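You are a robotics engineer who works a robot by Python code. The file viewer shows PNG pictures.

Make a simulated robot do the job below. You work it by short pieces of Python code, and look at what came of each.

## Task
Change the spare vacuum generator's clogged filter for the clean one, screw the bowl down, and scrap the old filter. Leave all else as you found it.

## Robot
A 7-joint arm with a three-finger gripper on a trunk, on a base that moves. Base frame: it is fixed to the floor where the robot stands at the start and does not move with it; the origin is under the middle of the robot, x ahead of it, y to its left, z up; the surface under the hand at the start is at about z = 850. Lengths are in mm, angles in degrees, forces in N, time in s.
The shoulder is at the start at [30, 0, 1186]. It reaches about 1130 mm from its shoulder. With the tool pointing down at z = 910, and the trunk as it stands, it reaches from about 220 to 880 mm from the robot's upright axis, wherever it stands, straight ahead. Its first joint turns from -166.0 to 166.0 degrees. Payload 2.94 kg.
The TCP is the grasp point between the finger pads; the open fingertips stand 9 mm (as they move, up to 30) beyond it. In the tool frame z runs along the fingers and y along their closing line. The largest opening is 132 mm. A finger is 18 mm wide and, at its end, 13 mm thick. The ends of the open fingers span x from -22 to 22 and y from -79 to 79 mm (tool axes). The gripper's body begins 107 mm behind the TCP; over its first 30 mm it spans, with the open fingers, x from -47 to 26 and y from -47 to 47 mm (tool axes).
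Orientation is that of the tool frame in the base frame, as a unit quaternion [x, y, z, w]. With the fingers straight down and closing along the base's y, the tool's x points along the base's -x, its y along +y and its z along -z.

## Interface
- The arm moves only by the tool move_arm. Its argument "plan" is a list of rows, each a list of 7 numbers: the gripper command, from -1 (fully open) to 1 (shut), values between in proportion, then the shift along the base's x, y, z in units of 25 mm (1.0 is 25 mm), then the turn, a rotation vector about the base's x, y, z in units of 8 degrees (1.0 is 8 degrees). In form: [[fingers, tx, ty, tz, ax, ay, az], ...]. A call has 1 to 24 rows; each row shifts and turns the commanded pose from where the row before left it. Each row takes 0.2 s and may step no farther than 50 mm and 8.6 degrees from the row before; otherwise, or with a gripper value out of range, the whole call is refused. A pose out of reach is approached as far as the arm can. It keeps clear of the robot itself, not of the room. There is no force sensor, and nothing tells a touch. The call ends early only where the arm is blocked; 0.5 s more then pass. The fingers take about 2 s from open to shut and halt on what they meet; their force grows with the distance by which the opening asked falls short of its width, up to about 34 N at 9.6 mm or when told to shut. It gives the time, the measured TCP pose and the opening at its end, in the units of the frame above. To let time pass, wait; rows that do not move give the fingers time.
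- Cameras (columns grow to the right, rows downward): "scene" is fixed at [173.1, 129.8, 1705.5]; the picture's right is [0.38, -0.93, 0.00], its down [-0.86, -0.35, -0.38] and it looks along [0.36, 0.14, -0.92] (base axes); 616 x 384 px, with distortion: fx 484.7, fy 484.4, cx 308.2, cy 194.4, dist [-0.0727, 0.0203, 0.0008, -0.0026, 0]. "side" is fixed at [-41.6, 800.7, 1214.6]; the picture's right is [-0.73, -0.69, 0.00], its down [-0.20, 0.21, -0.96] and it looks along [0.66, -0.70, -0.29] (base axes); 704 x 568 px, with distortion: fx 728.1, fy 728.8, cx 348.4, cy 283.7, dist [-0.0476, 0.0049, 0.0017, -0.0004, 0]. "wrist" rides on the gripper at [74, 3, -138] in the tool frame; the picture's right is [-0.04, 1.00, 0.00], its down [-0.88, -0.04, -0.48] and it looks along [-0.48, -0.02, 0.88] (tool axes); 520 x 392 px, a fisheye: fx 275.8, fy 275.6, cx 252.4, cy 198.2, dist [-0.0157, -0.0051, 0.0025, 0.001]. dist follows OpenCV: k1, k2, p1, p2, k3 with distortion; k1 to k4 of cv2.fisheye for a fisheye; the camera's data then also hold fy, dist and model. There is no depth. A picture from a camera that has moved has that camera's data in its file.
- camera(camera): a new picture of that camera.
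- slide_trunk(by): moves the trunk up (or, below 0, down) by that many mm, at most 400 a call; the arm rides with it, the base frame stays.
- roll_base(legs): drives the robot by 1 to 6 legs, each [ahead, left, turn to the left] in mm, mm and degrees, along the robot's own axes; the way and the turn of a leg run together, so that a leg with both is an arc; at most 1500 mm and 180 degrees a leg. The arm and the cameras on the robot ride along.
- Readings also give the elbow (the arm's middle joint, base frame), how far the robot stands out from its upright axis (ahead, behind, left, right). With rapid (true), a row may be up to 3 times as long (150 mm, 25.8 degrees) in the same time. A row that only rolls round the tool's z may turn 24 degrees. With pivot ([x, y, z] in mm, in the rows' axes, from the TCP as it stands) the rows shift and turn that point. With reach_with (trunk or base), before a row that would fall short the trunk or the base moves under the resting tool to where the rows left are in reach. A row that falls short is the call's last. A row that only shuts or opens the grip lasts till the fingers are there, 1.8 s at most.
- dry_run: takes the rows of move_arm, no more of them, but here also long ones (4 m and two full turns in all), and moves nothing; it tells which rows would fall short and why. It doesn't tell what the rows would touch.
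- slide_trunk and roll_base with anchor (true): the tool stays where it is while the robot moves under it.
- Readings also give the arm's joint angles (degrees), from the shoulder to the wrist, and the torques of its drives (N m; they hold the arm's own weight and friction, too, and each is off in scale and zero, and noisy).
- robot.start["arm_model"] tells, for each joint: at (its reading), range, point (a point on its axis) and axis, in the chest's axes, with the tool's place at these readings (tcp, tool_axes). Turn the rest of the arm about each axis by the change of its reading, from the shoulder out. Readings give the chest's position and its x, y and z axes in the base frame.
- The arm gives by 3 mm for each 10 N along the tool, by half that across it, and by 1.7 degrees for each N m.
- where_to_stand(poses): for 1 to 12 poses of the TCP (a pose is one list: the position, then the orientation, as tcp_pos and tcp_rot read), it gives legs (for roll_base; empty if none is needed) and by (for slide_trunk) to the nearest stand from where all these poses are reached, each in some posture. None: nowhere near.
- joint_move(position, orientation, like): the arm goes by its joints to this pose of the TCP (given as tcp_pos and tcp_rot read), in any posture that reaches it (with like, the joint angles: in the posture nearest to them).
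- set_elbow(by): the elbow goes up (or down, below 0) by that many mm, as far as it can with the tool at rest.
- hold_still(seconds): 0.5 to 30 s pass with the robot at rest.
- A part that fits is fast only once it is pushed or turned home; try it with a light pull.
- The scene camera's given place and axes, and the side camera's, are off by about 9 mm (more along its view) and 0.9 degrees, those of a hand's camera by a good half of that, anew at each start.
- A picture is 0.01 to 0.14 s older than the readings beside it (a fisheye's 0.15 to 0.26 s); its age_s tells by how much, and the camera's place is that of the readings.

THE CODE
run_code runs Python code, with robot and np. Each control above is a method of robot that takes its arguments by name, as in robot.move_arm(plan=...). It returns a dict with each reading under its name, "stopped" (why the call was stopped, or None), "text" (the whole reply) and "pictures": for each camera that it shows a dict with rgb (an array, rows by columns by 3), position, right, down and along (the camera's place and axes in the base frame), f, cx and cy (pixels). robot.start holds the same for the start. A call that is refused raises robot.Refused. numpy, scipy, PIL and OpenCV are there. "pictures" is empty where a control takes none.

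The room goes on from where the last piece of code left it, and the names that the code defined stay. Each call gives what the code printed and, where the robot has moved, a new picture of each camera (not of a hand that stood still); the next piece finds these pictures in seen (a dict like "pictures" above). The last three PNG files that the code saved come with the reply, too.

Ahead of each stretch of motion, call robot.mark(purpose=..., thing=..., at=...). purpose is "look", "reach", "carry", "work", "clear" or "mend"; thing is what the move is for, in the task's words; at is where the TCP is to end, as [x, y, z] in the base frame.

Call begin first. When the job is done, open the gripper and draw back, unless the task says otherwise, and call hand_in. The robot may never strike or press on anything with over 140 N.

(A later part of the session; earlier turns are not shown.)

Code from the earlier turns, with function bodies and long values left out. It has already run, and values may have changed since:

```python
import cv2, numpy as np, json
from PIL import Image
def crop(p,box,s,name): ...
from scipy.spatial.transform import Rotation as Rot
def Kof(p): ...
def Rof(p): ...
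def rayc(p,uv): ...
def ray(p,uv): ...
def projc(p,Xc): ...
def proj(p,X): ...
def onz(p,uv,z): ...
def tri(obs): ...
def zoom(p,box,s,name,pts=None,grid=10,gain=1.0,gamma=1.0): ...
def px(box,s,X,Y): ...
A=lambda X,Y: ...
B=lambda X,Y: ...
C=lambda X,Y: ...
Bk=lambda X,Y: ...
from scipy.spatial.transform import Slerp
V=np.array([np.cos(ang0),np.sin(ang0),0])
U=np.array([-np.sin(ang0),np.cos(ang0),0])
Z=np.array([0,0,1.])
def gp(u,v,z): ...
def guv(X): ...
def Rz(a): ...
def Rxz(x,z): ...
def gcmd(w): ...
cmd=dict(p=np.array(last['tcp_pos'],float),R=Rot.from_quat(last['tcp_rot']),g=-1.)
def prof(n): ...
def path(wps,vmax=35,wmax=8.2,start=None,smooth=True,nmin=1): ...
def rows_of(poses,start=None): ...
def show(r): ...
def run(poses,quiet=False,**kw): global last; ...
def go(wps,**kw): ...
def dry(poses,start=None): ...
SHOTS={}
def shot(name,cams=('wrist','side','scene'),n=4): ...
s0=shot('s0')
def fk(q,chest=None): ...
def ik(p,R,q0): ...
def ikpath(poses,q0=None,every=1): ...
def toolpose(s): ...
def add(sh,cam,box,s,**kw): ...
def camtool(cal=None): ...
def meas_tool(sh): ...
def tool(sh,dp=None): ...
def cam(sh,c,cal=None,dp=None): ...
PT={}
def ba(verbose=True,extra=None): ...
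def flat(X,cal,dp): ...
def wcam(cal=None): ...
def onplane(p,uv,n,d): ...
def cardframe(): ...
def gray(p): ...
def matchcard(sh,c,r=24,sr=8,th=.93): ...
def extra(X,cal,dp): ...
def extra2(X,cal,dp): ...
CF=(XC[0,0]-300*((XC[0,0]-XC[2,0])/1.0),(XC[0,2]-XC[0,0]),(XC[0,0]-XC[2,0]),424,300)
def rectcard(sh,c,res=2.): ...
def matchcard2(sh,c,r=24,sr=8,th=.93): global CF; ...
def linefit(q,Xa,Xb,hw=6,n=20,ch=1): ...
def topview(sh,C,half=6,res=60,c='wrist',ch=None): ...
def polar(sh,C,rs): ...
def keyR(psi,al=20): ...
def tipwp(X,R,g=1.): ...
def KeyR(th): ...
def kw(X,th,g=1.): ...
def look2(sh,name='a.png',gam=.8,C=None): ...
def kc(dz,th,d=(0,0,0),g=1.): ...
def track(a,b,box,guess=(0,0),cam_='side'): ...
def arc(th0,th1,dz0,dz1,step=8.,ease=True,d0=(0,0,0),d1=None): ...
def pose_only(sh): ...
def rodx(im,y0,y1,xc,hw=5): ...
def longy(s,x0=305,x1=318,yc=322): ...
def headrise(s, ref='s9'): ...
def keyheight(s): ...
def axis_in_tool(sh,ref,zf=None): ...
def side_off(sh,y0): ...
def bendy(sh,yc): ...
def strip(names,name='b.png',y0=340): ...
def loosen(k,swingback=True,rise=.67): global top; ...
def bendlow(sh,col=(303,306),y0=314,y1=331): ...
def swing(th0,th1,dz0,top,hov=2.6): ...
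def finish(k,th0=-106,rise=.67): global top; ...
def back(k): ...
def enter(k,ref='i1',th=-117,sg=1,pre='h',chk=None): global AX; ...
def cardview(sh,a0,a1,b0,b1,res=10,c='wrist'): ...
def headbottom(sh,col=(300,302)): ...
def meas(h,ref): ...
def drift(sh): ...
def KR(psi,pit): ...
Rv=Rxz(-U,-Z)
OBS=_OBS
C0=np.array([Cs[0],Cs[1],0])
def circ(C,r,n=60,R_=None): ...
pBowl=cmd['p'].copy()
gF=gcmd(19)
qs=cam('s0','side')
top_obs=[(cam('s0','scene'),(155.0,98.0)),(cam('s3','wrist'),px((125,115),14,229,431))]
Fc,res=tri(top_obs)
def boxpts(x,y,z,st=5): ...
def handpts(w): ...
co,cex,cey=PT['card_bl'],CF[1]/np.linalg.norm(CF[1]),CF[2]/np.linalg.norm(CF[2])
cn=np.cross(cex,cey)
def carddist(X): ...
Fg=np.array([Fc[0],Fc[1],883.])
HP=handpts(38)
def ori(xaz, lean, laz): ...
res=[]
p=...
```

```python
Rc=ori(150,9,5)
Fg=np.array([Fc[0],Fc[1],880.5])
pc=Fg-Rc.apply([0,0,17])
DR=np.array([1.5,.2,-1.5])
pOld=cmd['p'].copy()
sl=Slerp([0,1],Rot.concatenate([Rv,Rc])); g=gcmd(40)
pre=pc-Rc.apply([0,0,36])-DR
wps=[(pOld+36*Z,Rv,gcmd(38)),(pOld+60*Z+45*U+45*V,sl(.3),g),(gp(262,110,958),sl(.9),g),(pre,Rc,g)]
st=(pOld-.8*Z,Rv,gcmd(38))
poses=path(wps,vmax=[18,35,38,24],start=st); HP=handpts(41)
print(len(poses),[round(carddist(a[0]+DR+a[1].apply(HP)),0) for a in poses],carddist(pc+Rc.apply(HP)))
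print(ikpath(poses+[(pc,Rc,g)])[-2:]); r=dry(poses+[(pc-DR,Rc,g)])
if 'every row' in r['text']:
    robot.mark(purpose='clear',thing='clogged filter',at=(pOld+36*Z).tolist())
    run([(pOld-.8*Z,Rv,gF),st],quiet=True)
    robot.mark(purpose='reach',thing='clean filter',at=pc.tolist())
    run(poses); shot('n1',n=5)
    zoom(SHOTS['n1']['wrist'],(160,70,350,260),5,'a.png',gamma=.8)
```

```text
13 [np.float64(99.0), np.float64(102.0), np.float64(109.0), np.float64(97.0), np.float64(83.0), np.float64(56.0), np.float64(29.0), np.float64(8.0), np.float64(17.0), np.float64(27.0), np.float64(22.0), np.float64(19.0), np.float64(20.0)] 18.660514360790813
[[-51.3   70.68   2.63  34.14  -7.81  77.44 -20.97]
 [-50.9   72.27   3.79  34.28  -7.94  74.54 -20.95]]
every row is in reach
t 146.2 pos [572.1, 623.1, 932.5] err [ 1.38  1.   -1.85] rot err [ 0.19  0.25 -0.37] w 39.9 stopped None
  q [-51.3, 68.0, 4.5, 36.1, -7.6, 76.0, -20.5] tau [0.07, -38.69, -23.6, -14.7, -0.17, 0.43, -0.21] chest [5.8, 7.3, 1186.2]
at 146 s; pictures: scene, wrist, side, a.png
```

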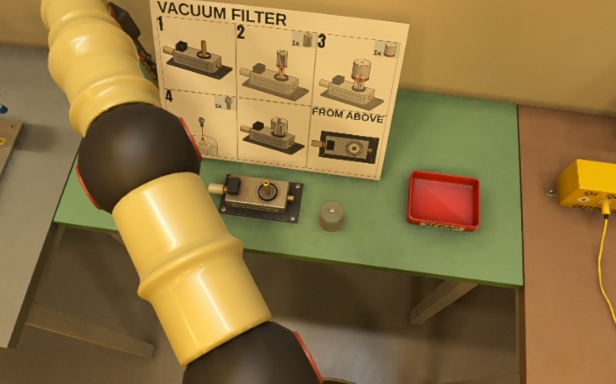

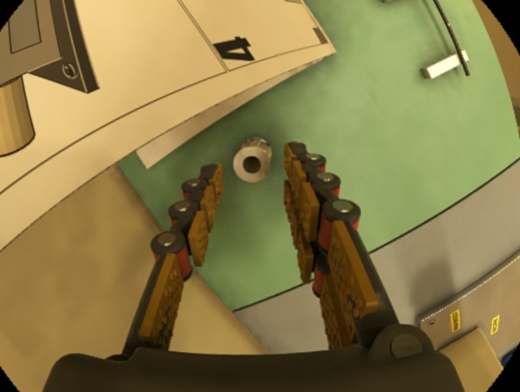

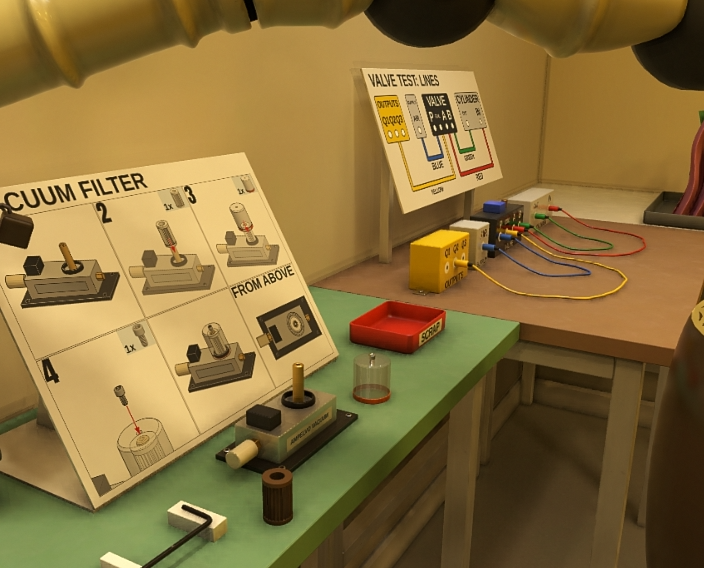

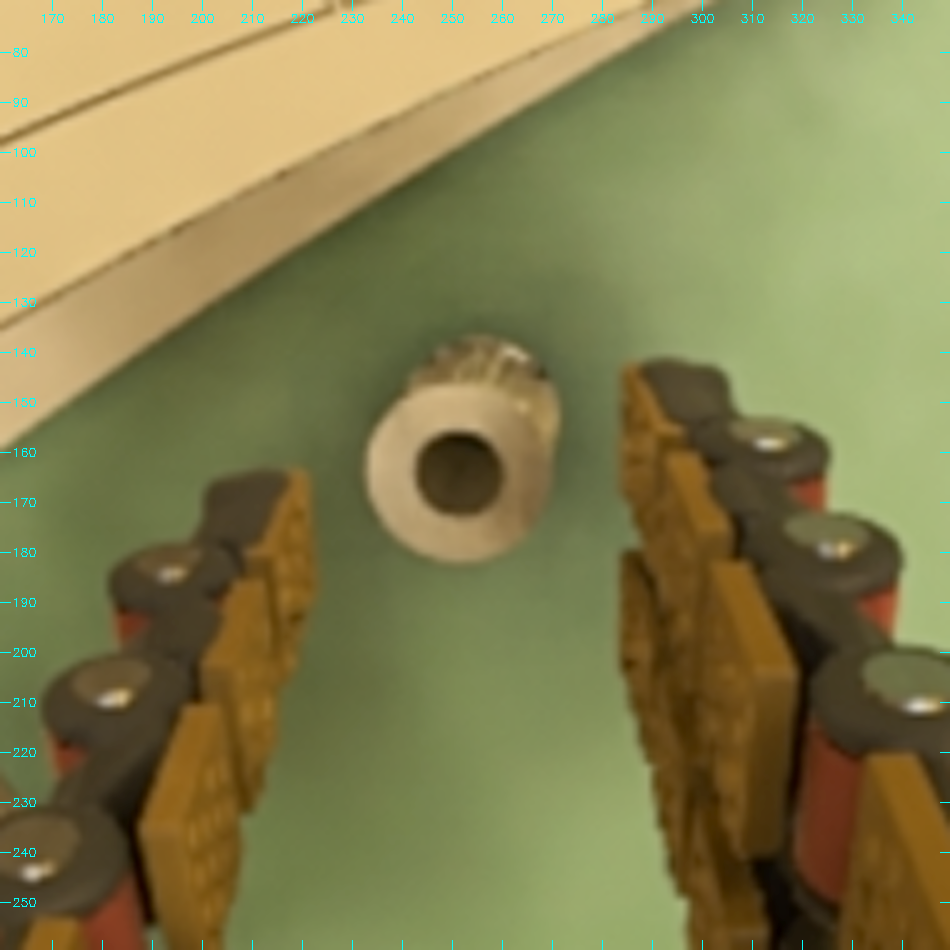

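```python
print('card shift px',track('s0','n1',(40,160,150,215)),track('s0','n1',(80,380,150,490)))
p,R=tool('n1');q=cam('n1','wrist');w=wcam()
uvt=px((160,70),5,459,473)
for z in (890,891.5,893): 
    X=onz(q,uvt,z); print(z,guv(X),R.inv().apply(X-p),np.ptp(proj(q,circ(X,12.5))[:,0]))
print((553-366)/5, tri([(q,uvt),(cam('s0','scene'),(155.0,98.0)),(cam('s3','wrist'),px((125,115),14,229,431))]))
X=onz(q,uvt,891.5)
zoom(SHOTS['n1']['wrist'],(222,128,282,190),14,'a.png',gamma=.8,grid=5,pts=proj(q,np.vstack([circ(X,12.5,30),circ(X,6.25,20),circ(X-40*Z,12.5,30)])))
```

```text
card shift px (array([0., 0.]), np.float64(8.3)) (array([-0.  ,  0.01]), np.float64(7.8))
890 [248.35 170.41 890.  ] [ 1.74 -1.13 43.53] 35.31499860095349
891.5 [248.09 170.07 891.5 ] [ 2.32 -1.1  42.09] 35.599667745514495
893 [247.83 169.74 893.  ] [ 2.91 -1.06 40.64] 35.88895687912546
37.4 (array([574.93, 614.69, 890.12]), [0.36, 0.27, 0.11])
at 146 s; pictures: a.png
```

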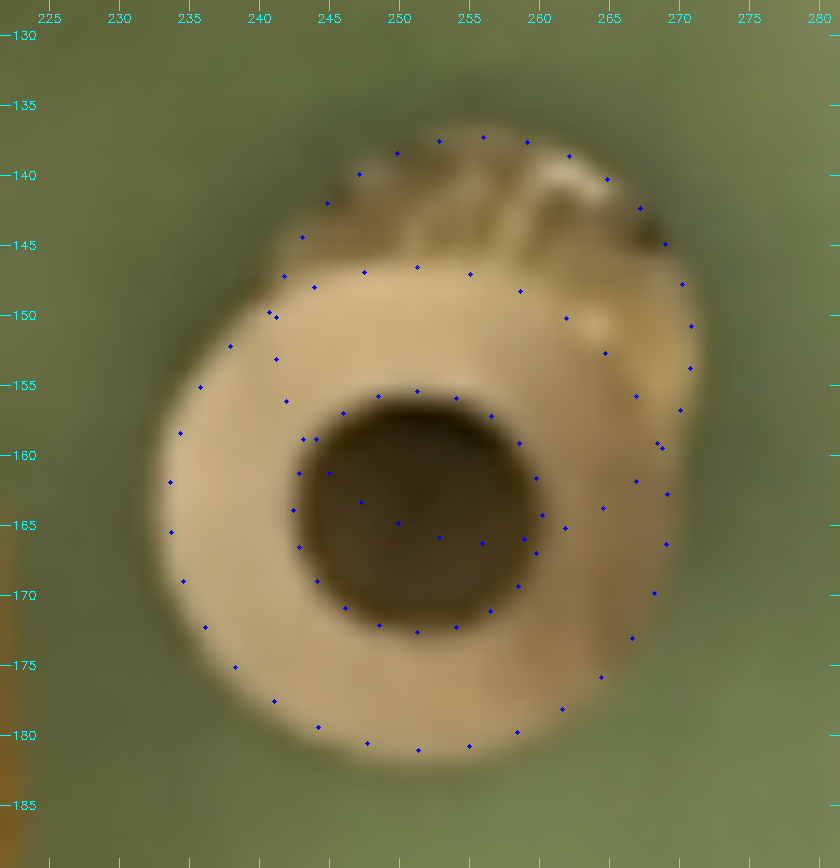

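```python
pcg=cmd['p']+cmd['R'].apply([.4,0,34.5])
go([(pcg-Rc.apply([0,0,8]),Rc,gcmd(38)),(pcg,Rc,gcmd(36))],vmax=[12,6])
run([(pcg,Rc,gcmd(31)),(pcg,Rc,gcmd(26)),(pcg,Rc,gF)]); shot('n2',n=3)
robot.mark(purpose='carry',thing='clean filter',at=(C0+983*Z).tolist())
go([(pcg-Rc.apply([0,0,22])+3*U,Rc,gF)],vmax=10); shot('n3',n=4)
Image.fromarray(np.hstack([zoom(SHOTS[s]['wrist'],(205,125,305,225),7,None,gamma=.7) for s in ('n2','n3')])).save('a.png')
```

```text
t 147.5 pos [572.1, 617.5, 899.9] err [-0.29  0.87 -0.42] rot err [ 0.08  0.01 -0.44] w 36.3 stopped None
  q [-51.1, 68.9, 5.9, 36.7, -7.9, 72.9, -20.2] tau [0.6, -39.66, -22.3, -14.38, -0.4, 0.2, -0.08] chest [6.0, 7.5, 1186.2]
t 149.5 pos [573.1, 616.0, 900.1] err [ 0.71 -0.63 -0.22] rot err [-0.02 -0.05 -0.28] w 24.8 stopped None
  q [-51.2, 68.8, 5.9, 36.8, -8.1, 72.9, -20.0] tau [0.42, -38.49, -23.2, -15.25, -0.38, 0.2, -0.09] chest [5.7, 7.3, 1186.2]
t 150.6 pos [571.7, 624.3, 921.6] err [ 1.19  1.52 -0.45] rot err [ 0.06 -0.15 -0.43] w 24.8 stopped None
  q [-51.5, 68.7, 4.8, 35.9, -8.0, 75.1, -20.1] tau [-0.33, -39.42, -22.36, -14.68, -0.37, 0.3, -0.03] chest [5.8, 7.5, 1186.2]
at 151 s; pictures: scene, wrist, side, a.png
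```

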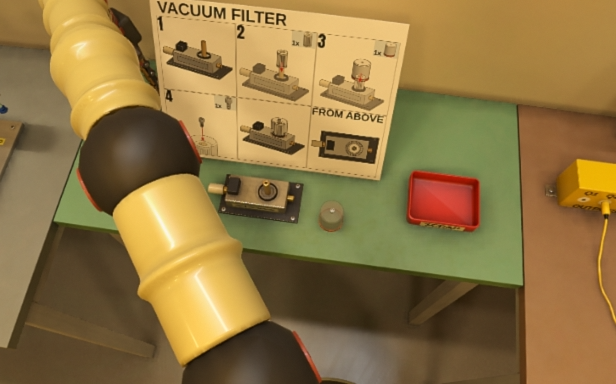

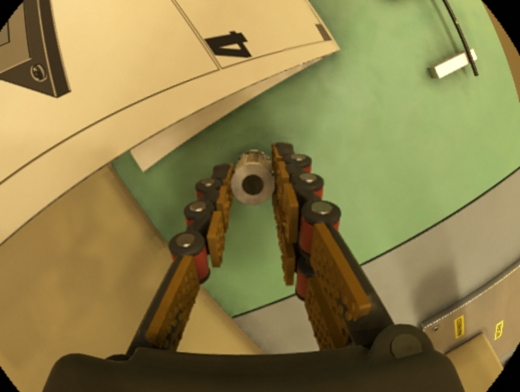

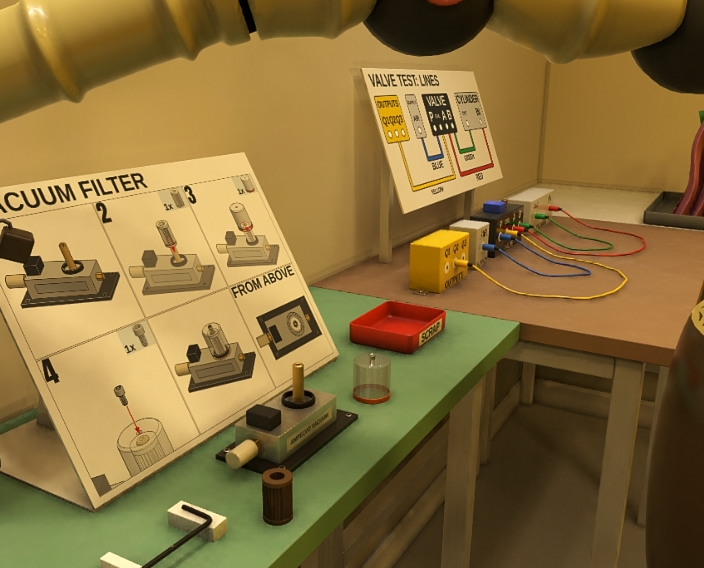

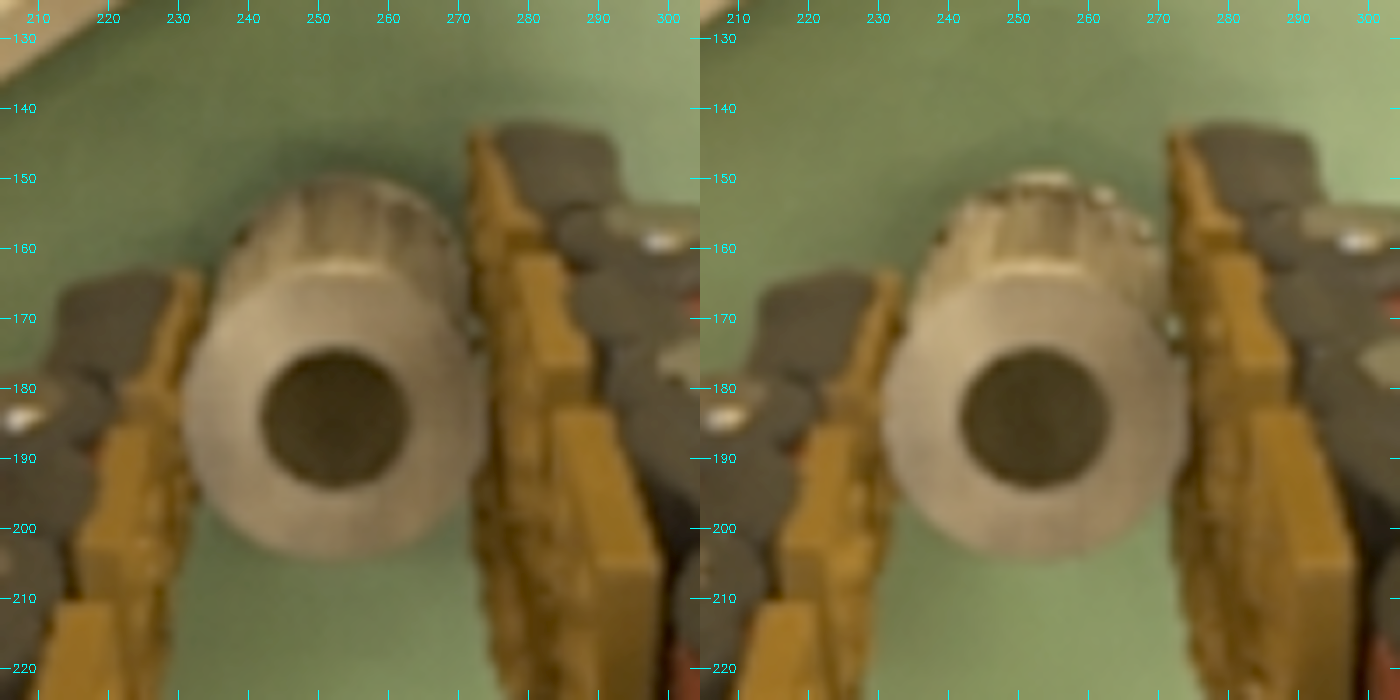

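```python
w=wcam()
ftop=onplane(w,px((205,125),7,335,418),[0,0,1],8.0); print(ftop)
fe=onplane(w,(254,148.8),[0,0,1],47.0); print(fe-[13,0,0])
fbot=np.array([fe[0]-13,-.3,48.]); fax=(fbot-ftop)/np.linalg.norm(fbot-ftop); print(fax,np.degrees(np.arccos(fax[2])))
def FR(xaz): return ori(xaz,0,0)*Rxz([1,0,0],fax).inv()
Rn=FR(135); POST=np.array([473.5,324.15,927.4])
DR=np.array([1.4,0,-.8])
hov=POST+9*Z-Rn.apply(fbot)-DR
sl=Slerp([0,1],Rot.concatenate([Rc,Rn]))
wps=[(gp(272,140,945),sl(.05),gF),(gp(268,75,965),sl(.3),gF),(gp(200,15,985),sl(.7),gF),(gp(60,-3,996),Rn,gF),(hov+8*Z+8*U,Rn,gF),(hov,Rn,gF)]
poses=path(wps,vmax=[25,38,40,40,30,10]); HP=handpts(26)
cl=[round(float(carddist(a[0]+DR+a[1].apply(HP)))) for a in poses]; print(len(poses),cl)
if min(cl)>=15:
    run(poses); shot('n4',n=6)
    Image.fromarray(np.hstack([zoom(SHOTS['n4']['side'],(265,310,335,410),9,None,gamma=.7),zoom(SHOTS['n4']['wrist'],(210,110,300,210),9,None,gamma=.8)])).save('a.png')
```

```text
[ 3.35 -0.18  8.  ]
[-1.11  1.17 47.  ]
[-0.11 -0.    0.99] 6.357406172117407
15 [23, 27, 39, 28, 34, 44, 69, 75, 81, 86, 90, 87, 84, 82, 80]
t 153.8 pos [475.3, 328.4, 983.6] err [ 1.19  0.55 -1.43] rot err [-0.18  0.29 -0.52] w 24.8 stopped None
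  q [-37.4, 18.5, 27.1, 90.7, -2.7, 49.6, -19.6] tau [0.52, -23.82, -17.61, -11.49, -0.08, 0.17, -0.13] chest [4.2, 4.7, 1184.8]
at 154 s; pictures: scene, wrist, side, a.png
```

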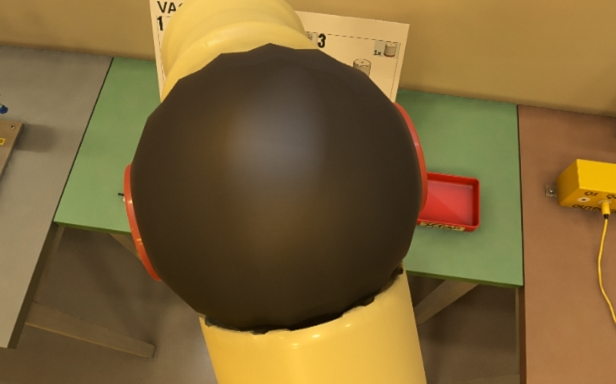

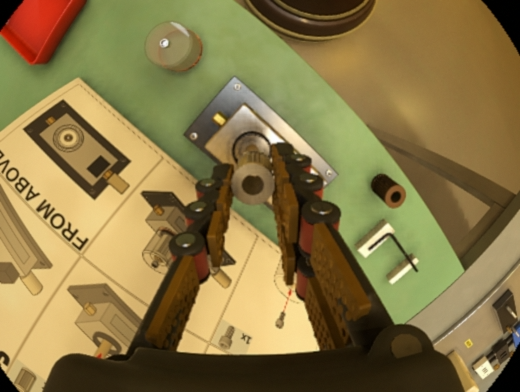

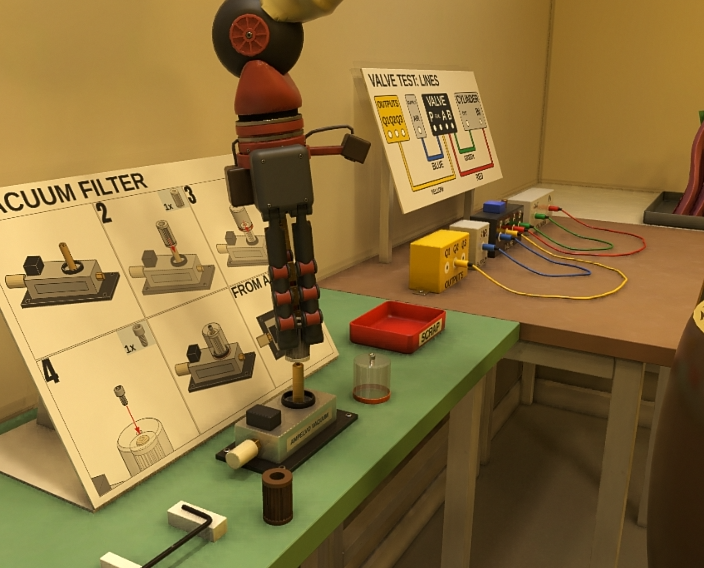

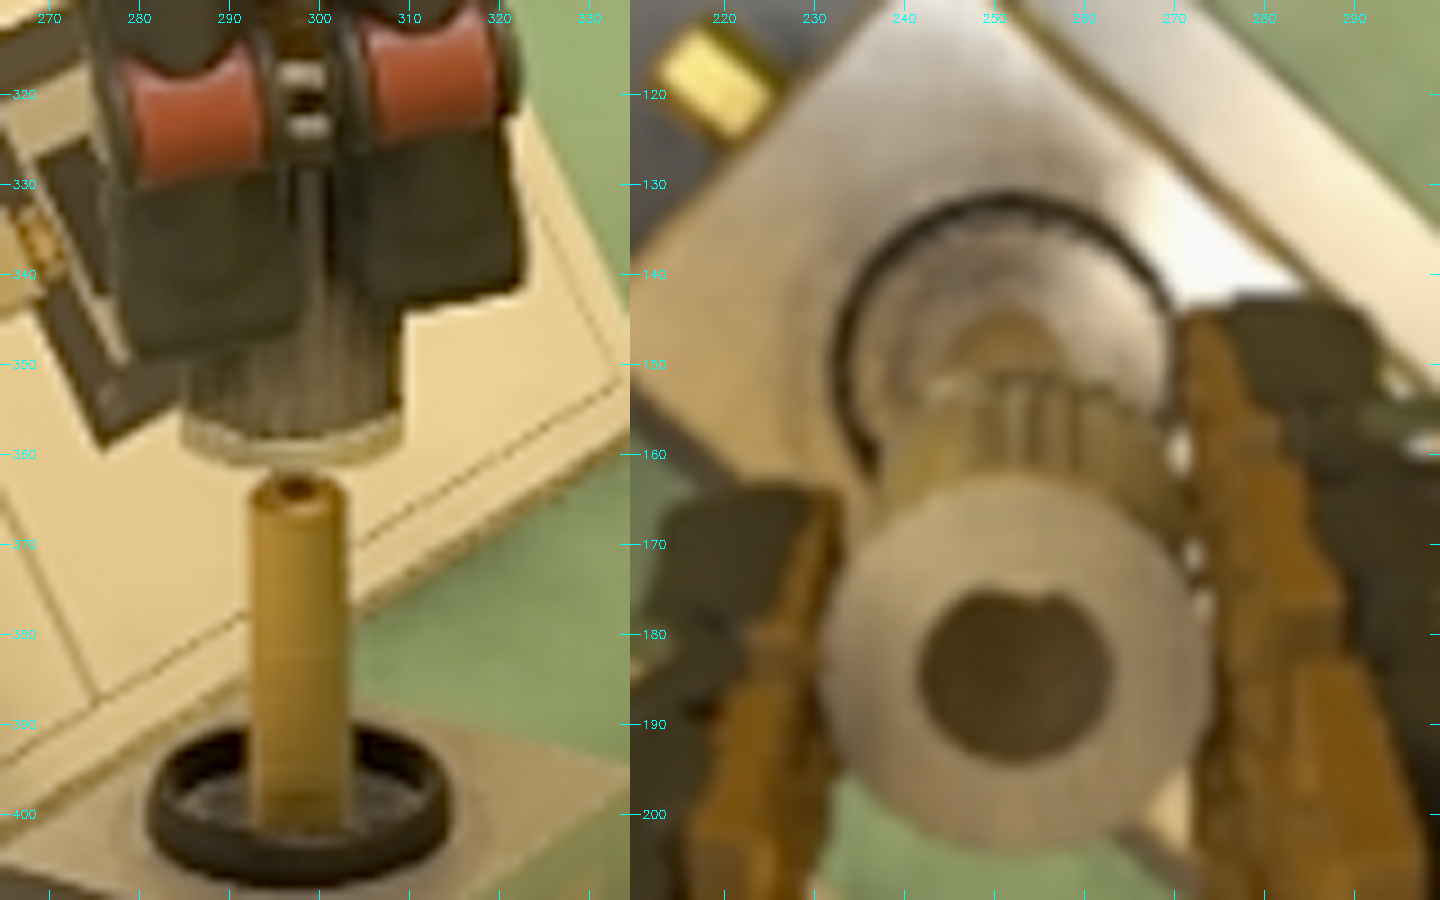

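```python
zoom(SHOTS['n4']['wrist'],(175,65,345,200),7,'b.png',gamma=.8)
print(matchcard2('n4','wrist'),pose_only('n4'))
p,R=tool('n4');q=cam('n4','wrist');qs=cam('n4','side')
Fb=p+R.apply(fbot); Ft=p+R.apply(ftop); print(Fb-POST,Ft-POST,R.inv().apply(Fb-POST))
pts=np.vstack([circ(Fb,13,30),circ(Ft,13,30),circ(POST,5.5,16),circ([*POST[:2],891],17.5,40)])
Image.fromarray(np.hstack([zoom(SHOTS['n4']['side'],(272,335,324,410),12,None,gamma=.7,pts=proj(qs,pts)),zoom(SHOTS['n4']['wrist'],(222,125,282,200),12,None,gamma=.9,pts=proj(q,pts))])).save('a.png')
```

```text
16 (16, np.float64(0.10844968216820207), array([0.19, 0.19, 0.27]))
[-1.06  0.73 10.34] [-0.91  0.74 50.59] [  1.09   1.35 -10.27]
at 154 s; pictures: b.png, a.png
```

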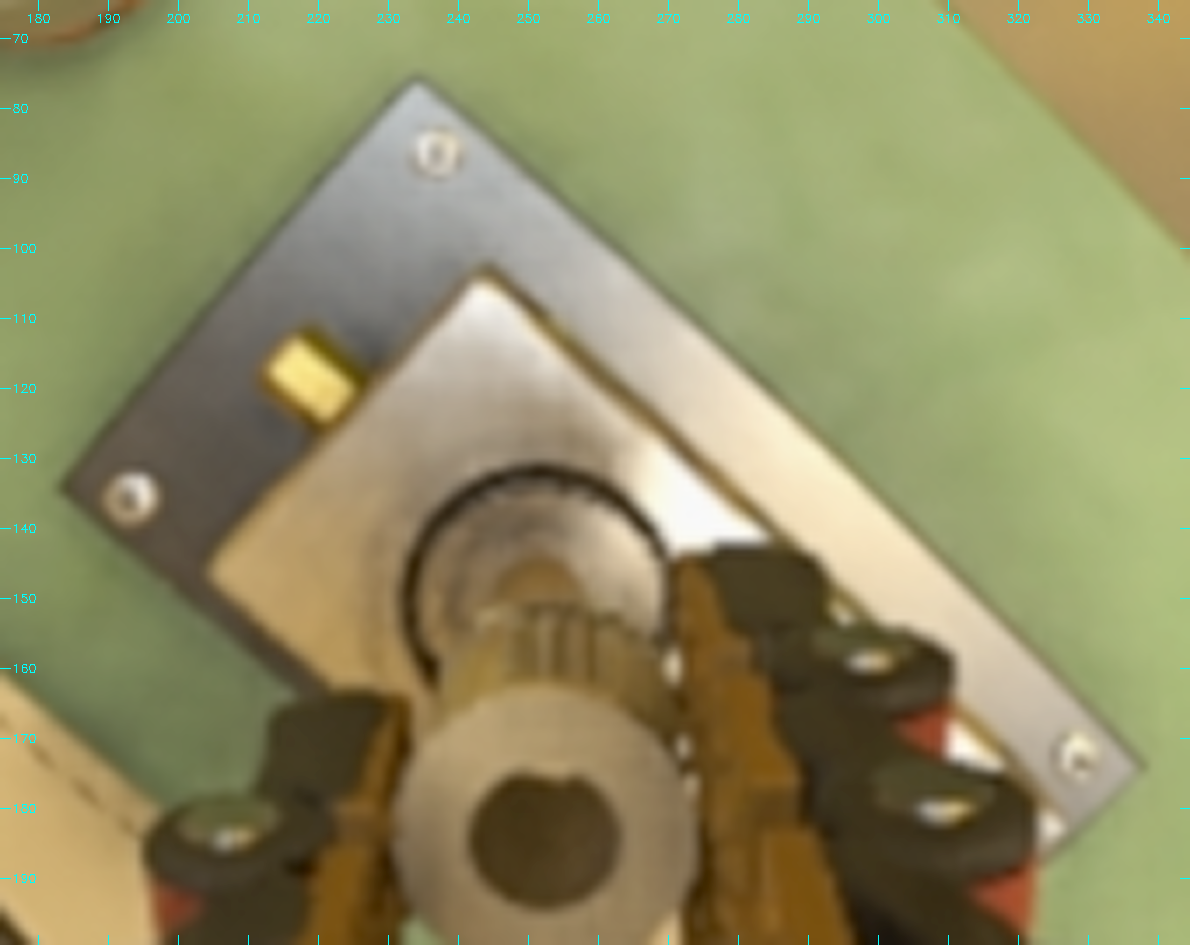

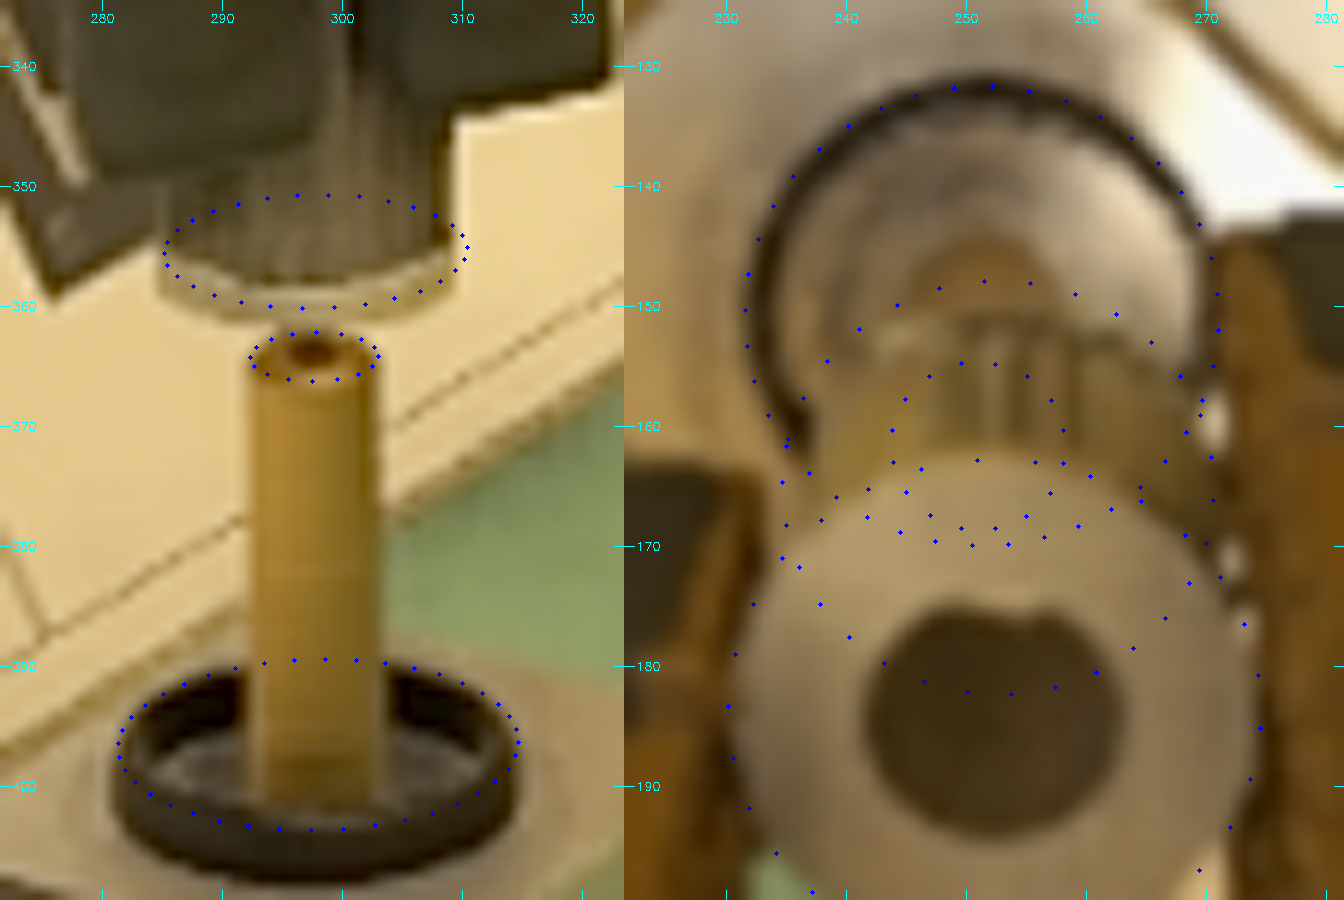

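```python
b=cmd['p']+[.9,-1.45,0]
go([(b-6*Z,Rn,gF),(b-17*Z,Rn,gF)],vmax=[3.5,3]); shot('n5',n=4)
print(track('n4','n5',(280,300,320,340),(0,15.6)))
Image.fromarray(np.hstack([zoom(SHOTS['n5']['side'],(265,310,335,410),9,None,gamma=.7),zoom(SHOTS['n5']['wrist'],(210,110,300,210),9,None,gamma=.8)])).save('a.png')
```

```text
t 155.9 pos [475.6, 325.5, 966.4] err [ 0.59 -0.9  -1.63] rot err [-0.22  0.14 -0.51] w 24.8 stopped None
  q [-37.2, 19.6, 28.0, 90.7, -2.9, 47.6, -19.6] tau [1.46, -23.34, -18.78, -11.15, -0.33, 0.26, -0.07] chest [4.1, 4.5, 1184.8]
(array([ 0.61, 15.89]), np.float64(8.6))
at 156 s; pictures: scene, wrist, side, a.png
```

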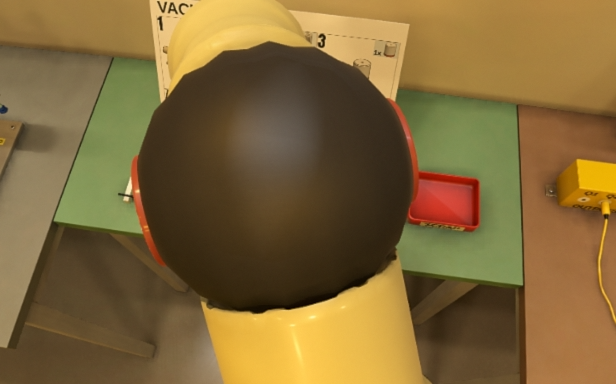

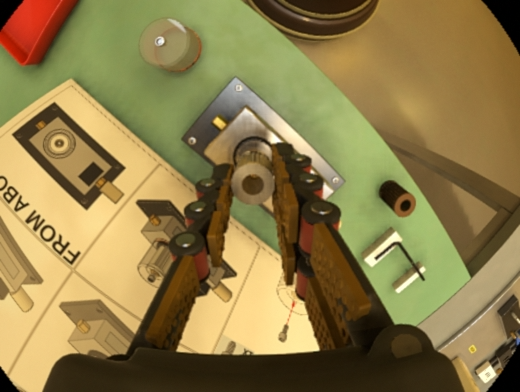

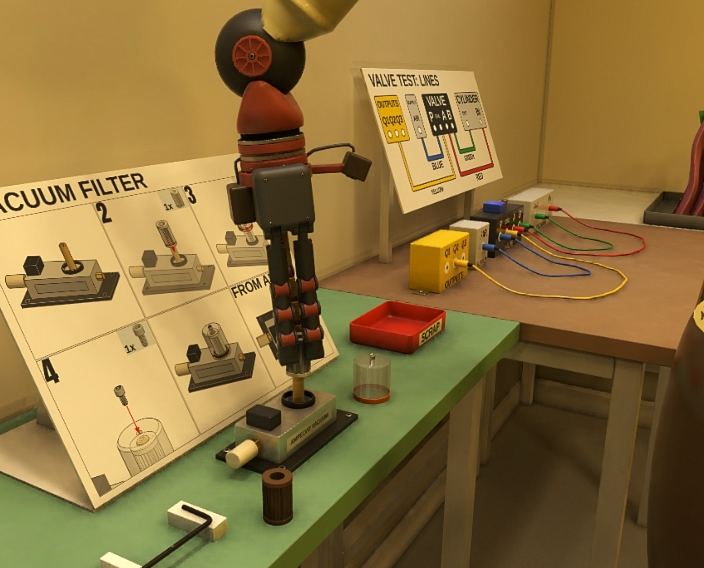

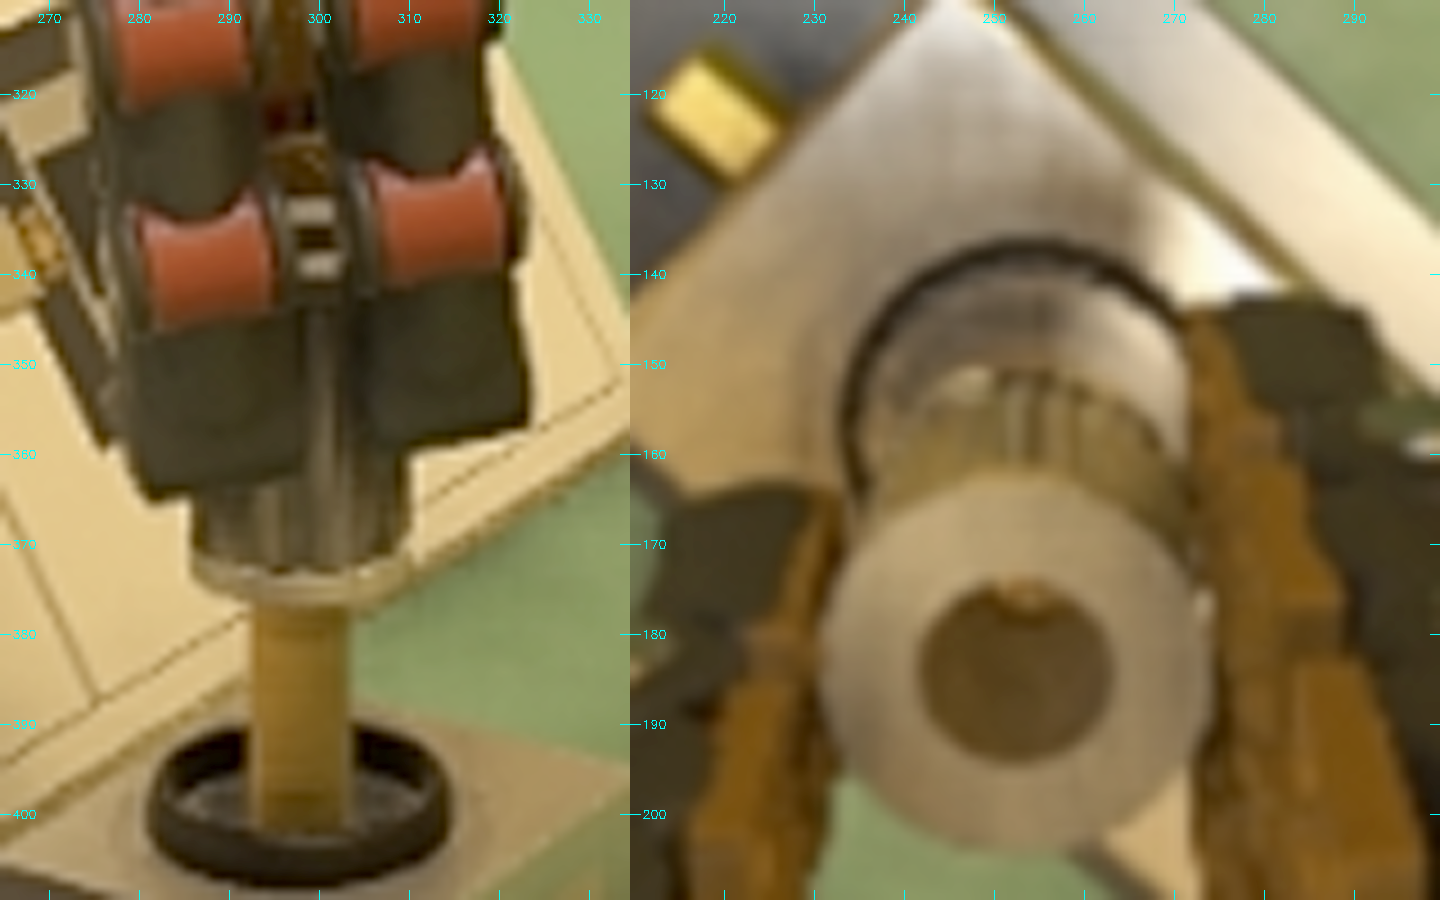

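```python
robot.mark(purpose='work',thing='clean filter (press onto the post)',at=(cmd['p']-35*Z).tolist())
b=cmd['p']+[-.2,.3,0]
go([(b-29*Z,Rn,gF),(b-35.7*Z,Rn,gF)],vmax=[7,2.5]); shot('n6',n=4)
print(track('n5','n6',(280,316,320,356),(0,31)))
Image.fromarray(np.hstack([zoom(SHOTS['n6']['side'],(265,330,335,430),9,None,gamma=.7),zoom(SHOTS['n6']['wrist'],(210,120,300,220),9,None,gamma=.8)])).save('a.png')
```

```text
t 157.8 pos [475.4, 326.0, 935.1] err [ 0.59 -0.7   2.77] rot err [-0.22  0.14 -0.51] w 24.8 stopped None
  q [-37.2, 22.0, 29.3, 89.9, -3.1, 44.6, -19.3] tau [1.96, -22.24, -17.01, -9.9, -0.61, -0.37, -0.27] chest [4.4, 3.7, 1185.2]
(array([-0.36, 30.56]), np.float64(8.6))
at 158 s; pictures: scene, wrist, side, a.png
```

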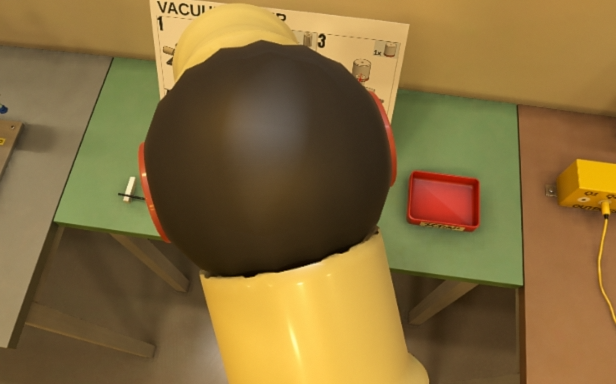

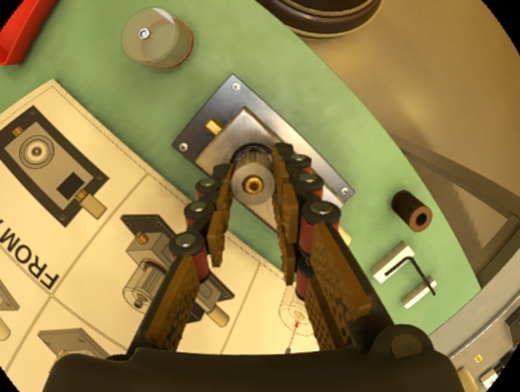

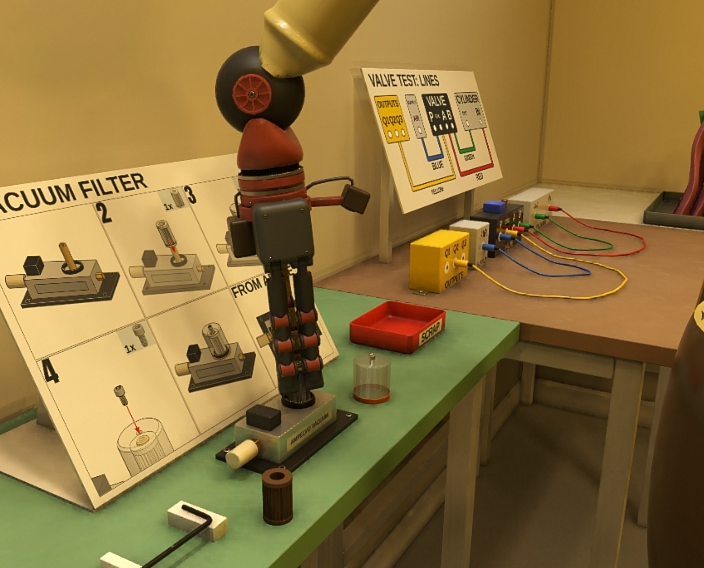

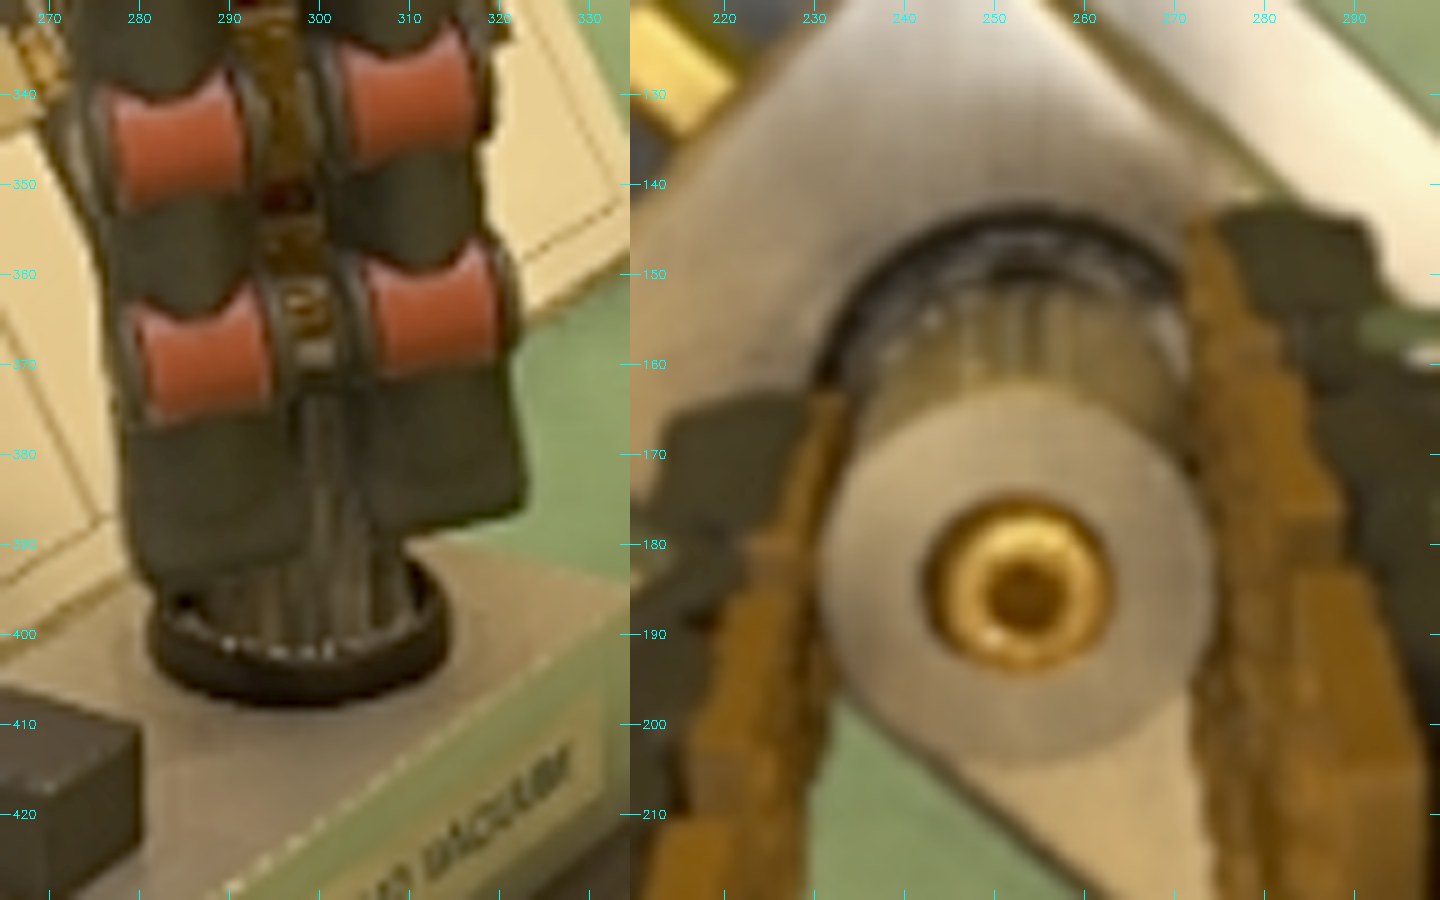

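```python
b=cmd['p'].copy()
robot.mark(purpose='clear',thing='clean filter',at=(b+45*Z).tolist())
run([(b+2*Z,Rn,gF),(b+2*Z,Rn,gcmd(38))],quiet=True)
robot.mark(purpose='reach',thing='bowl',at=pBowl.tolist())
sl=Slerp([0,1],Rot.concatenate([Rn,Rv]))
wps=[(b+40*Z,sl(.05),gcmd(40)),(b+50*Z-45*U-8*V,sl(.5),gcmd(52)),(pBowl+66*Z+18*U,sl(.95),gcmd(60)),(pBowl+46*Z,Rv,gcmd(60))]
run(path(wps,vmax=[18,30,30,16])); shot('c1',n=5)
Image.fromarray(np.hstack([zoom(SHOTS[s]['side'],(270,350,325,412),12,None,gamma=.7) for s in ('b4','c1')])).save('b.png')
zoom(SHOTS['c1']['wrist'],(180,100,330,230),7,'a.png',gamma=.8)
```

```text
t 162.3 pos [480.2, 201.5, 945.3] err [ 1.81 -0.59  0.  ] rot err [ 0.09 -0.07 -0.49] w 59.9 stopped None
  q [-24.0, 10.6, 33.5, 102.5, 0.4, 33.3, -80.3] tau [0.24, -20.61, -16.89, -10.19, -0.22, 0.08, -0.02] chest [5.5, 2.5, 1184.7]
at 162 s; pictures: scene, wrist, side, b.png, a.png
```

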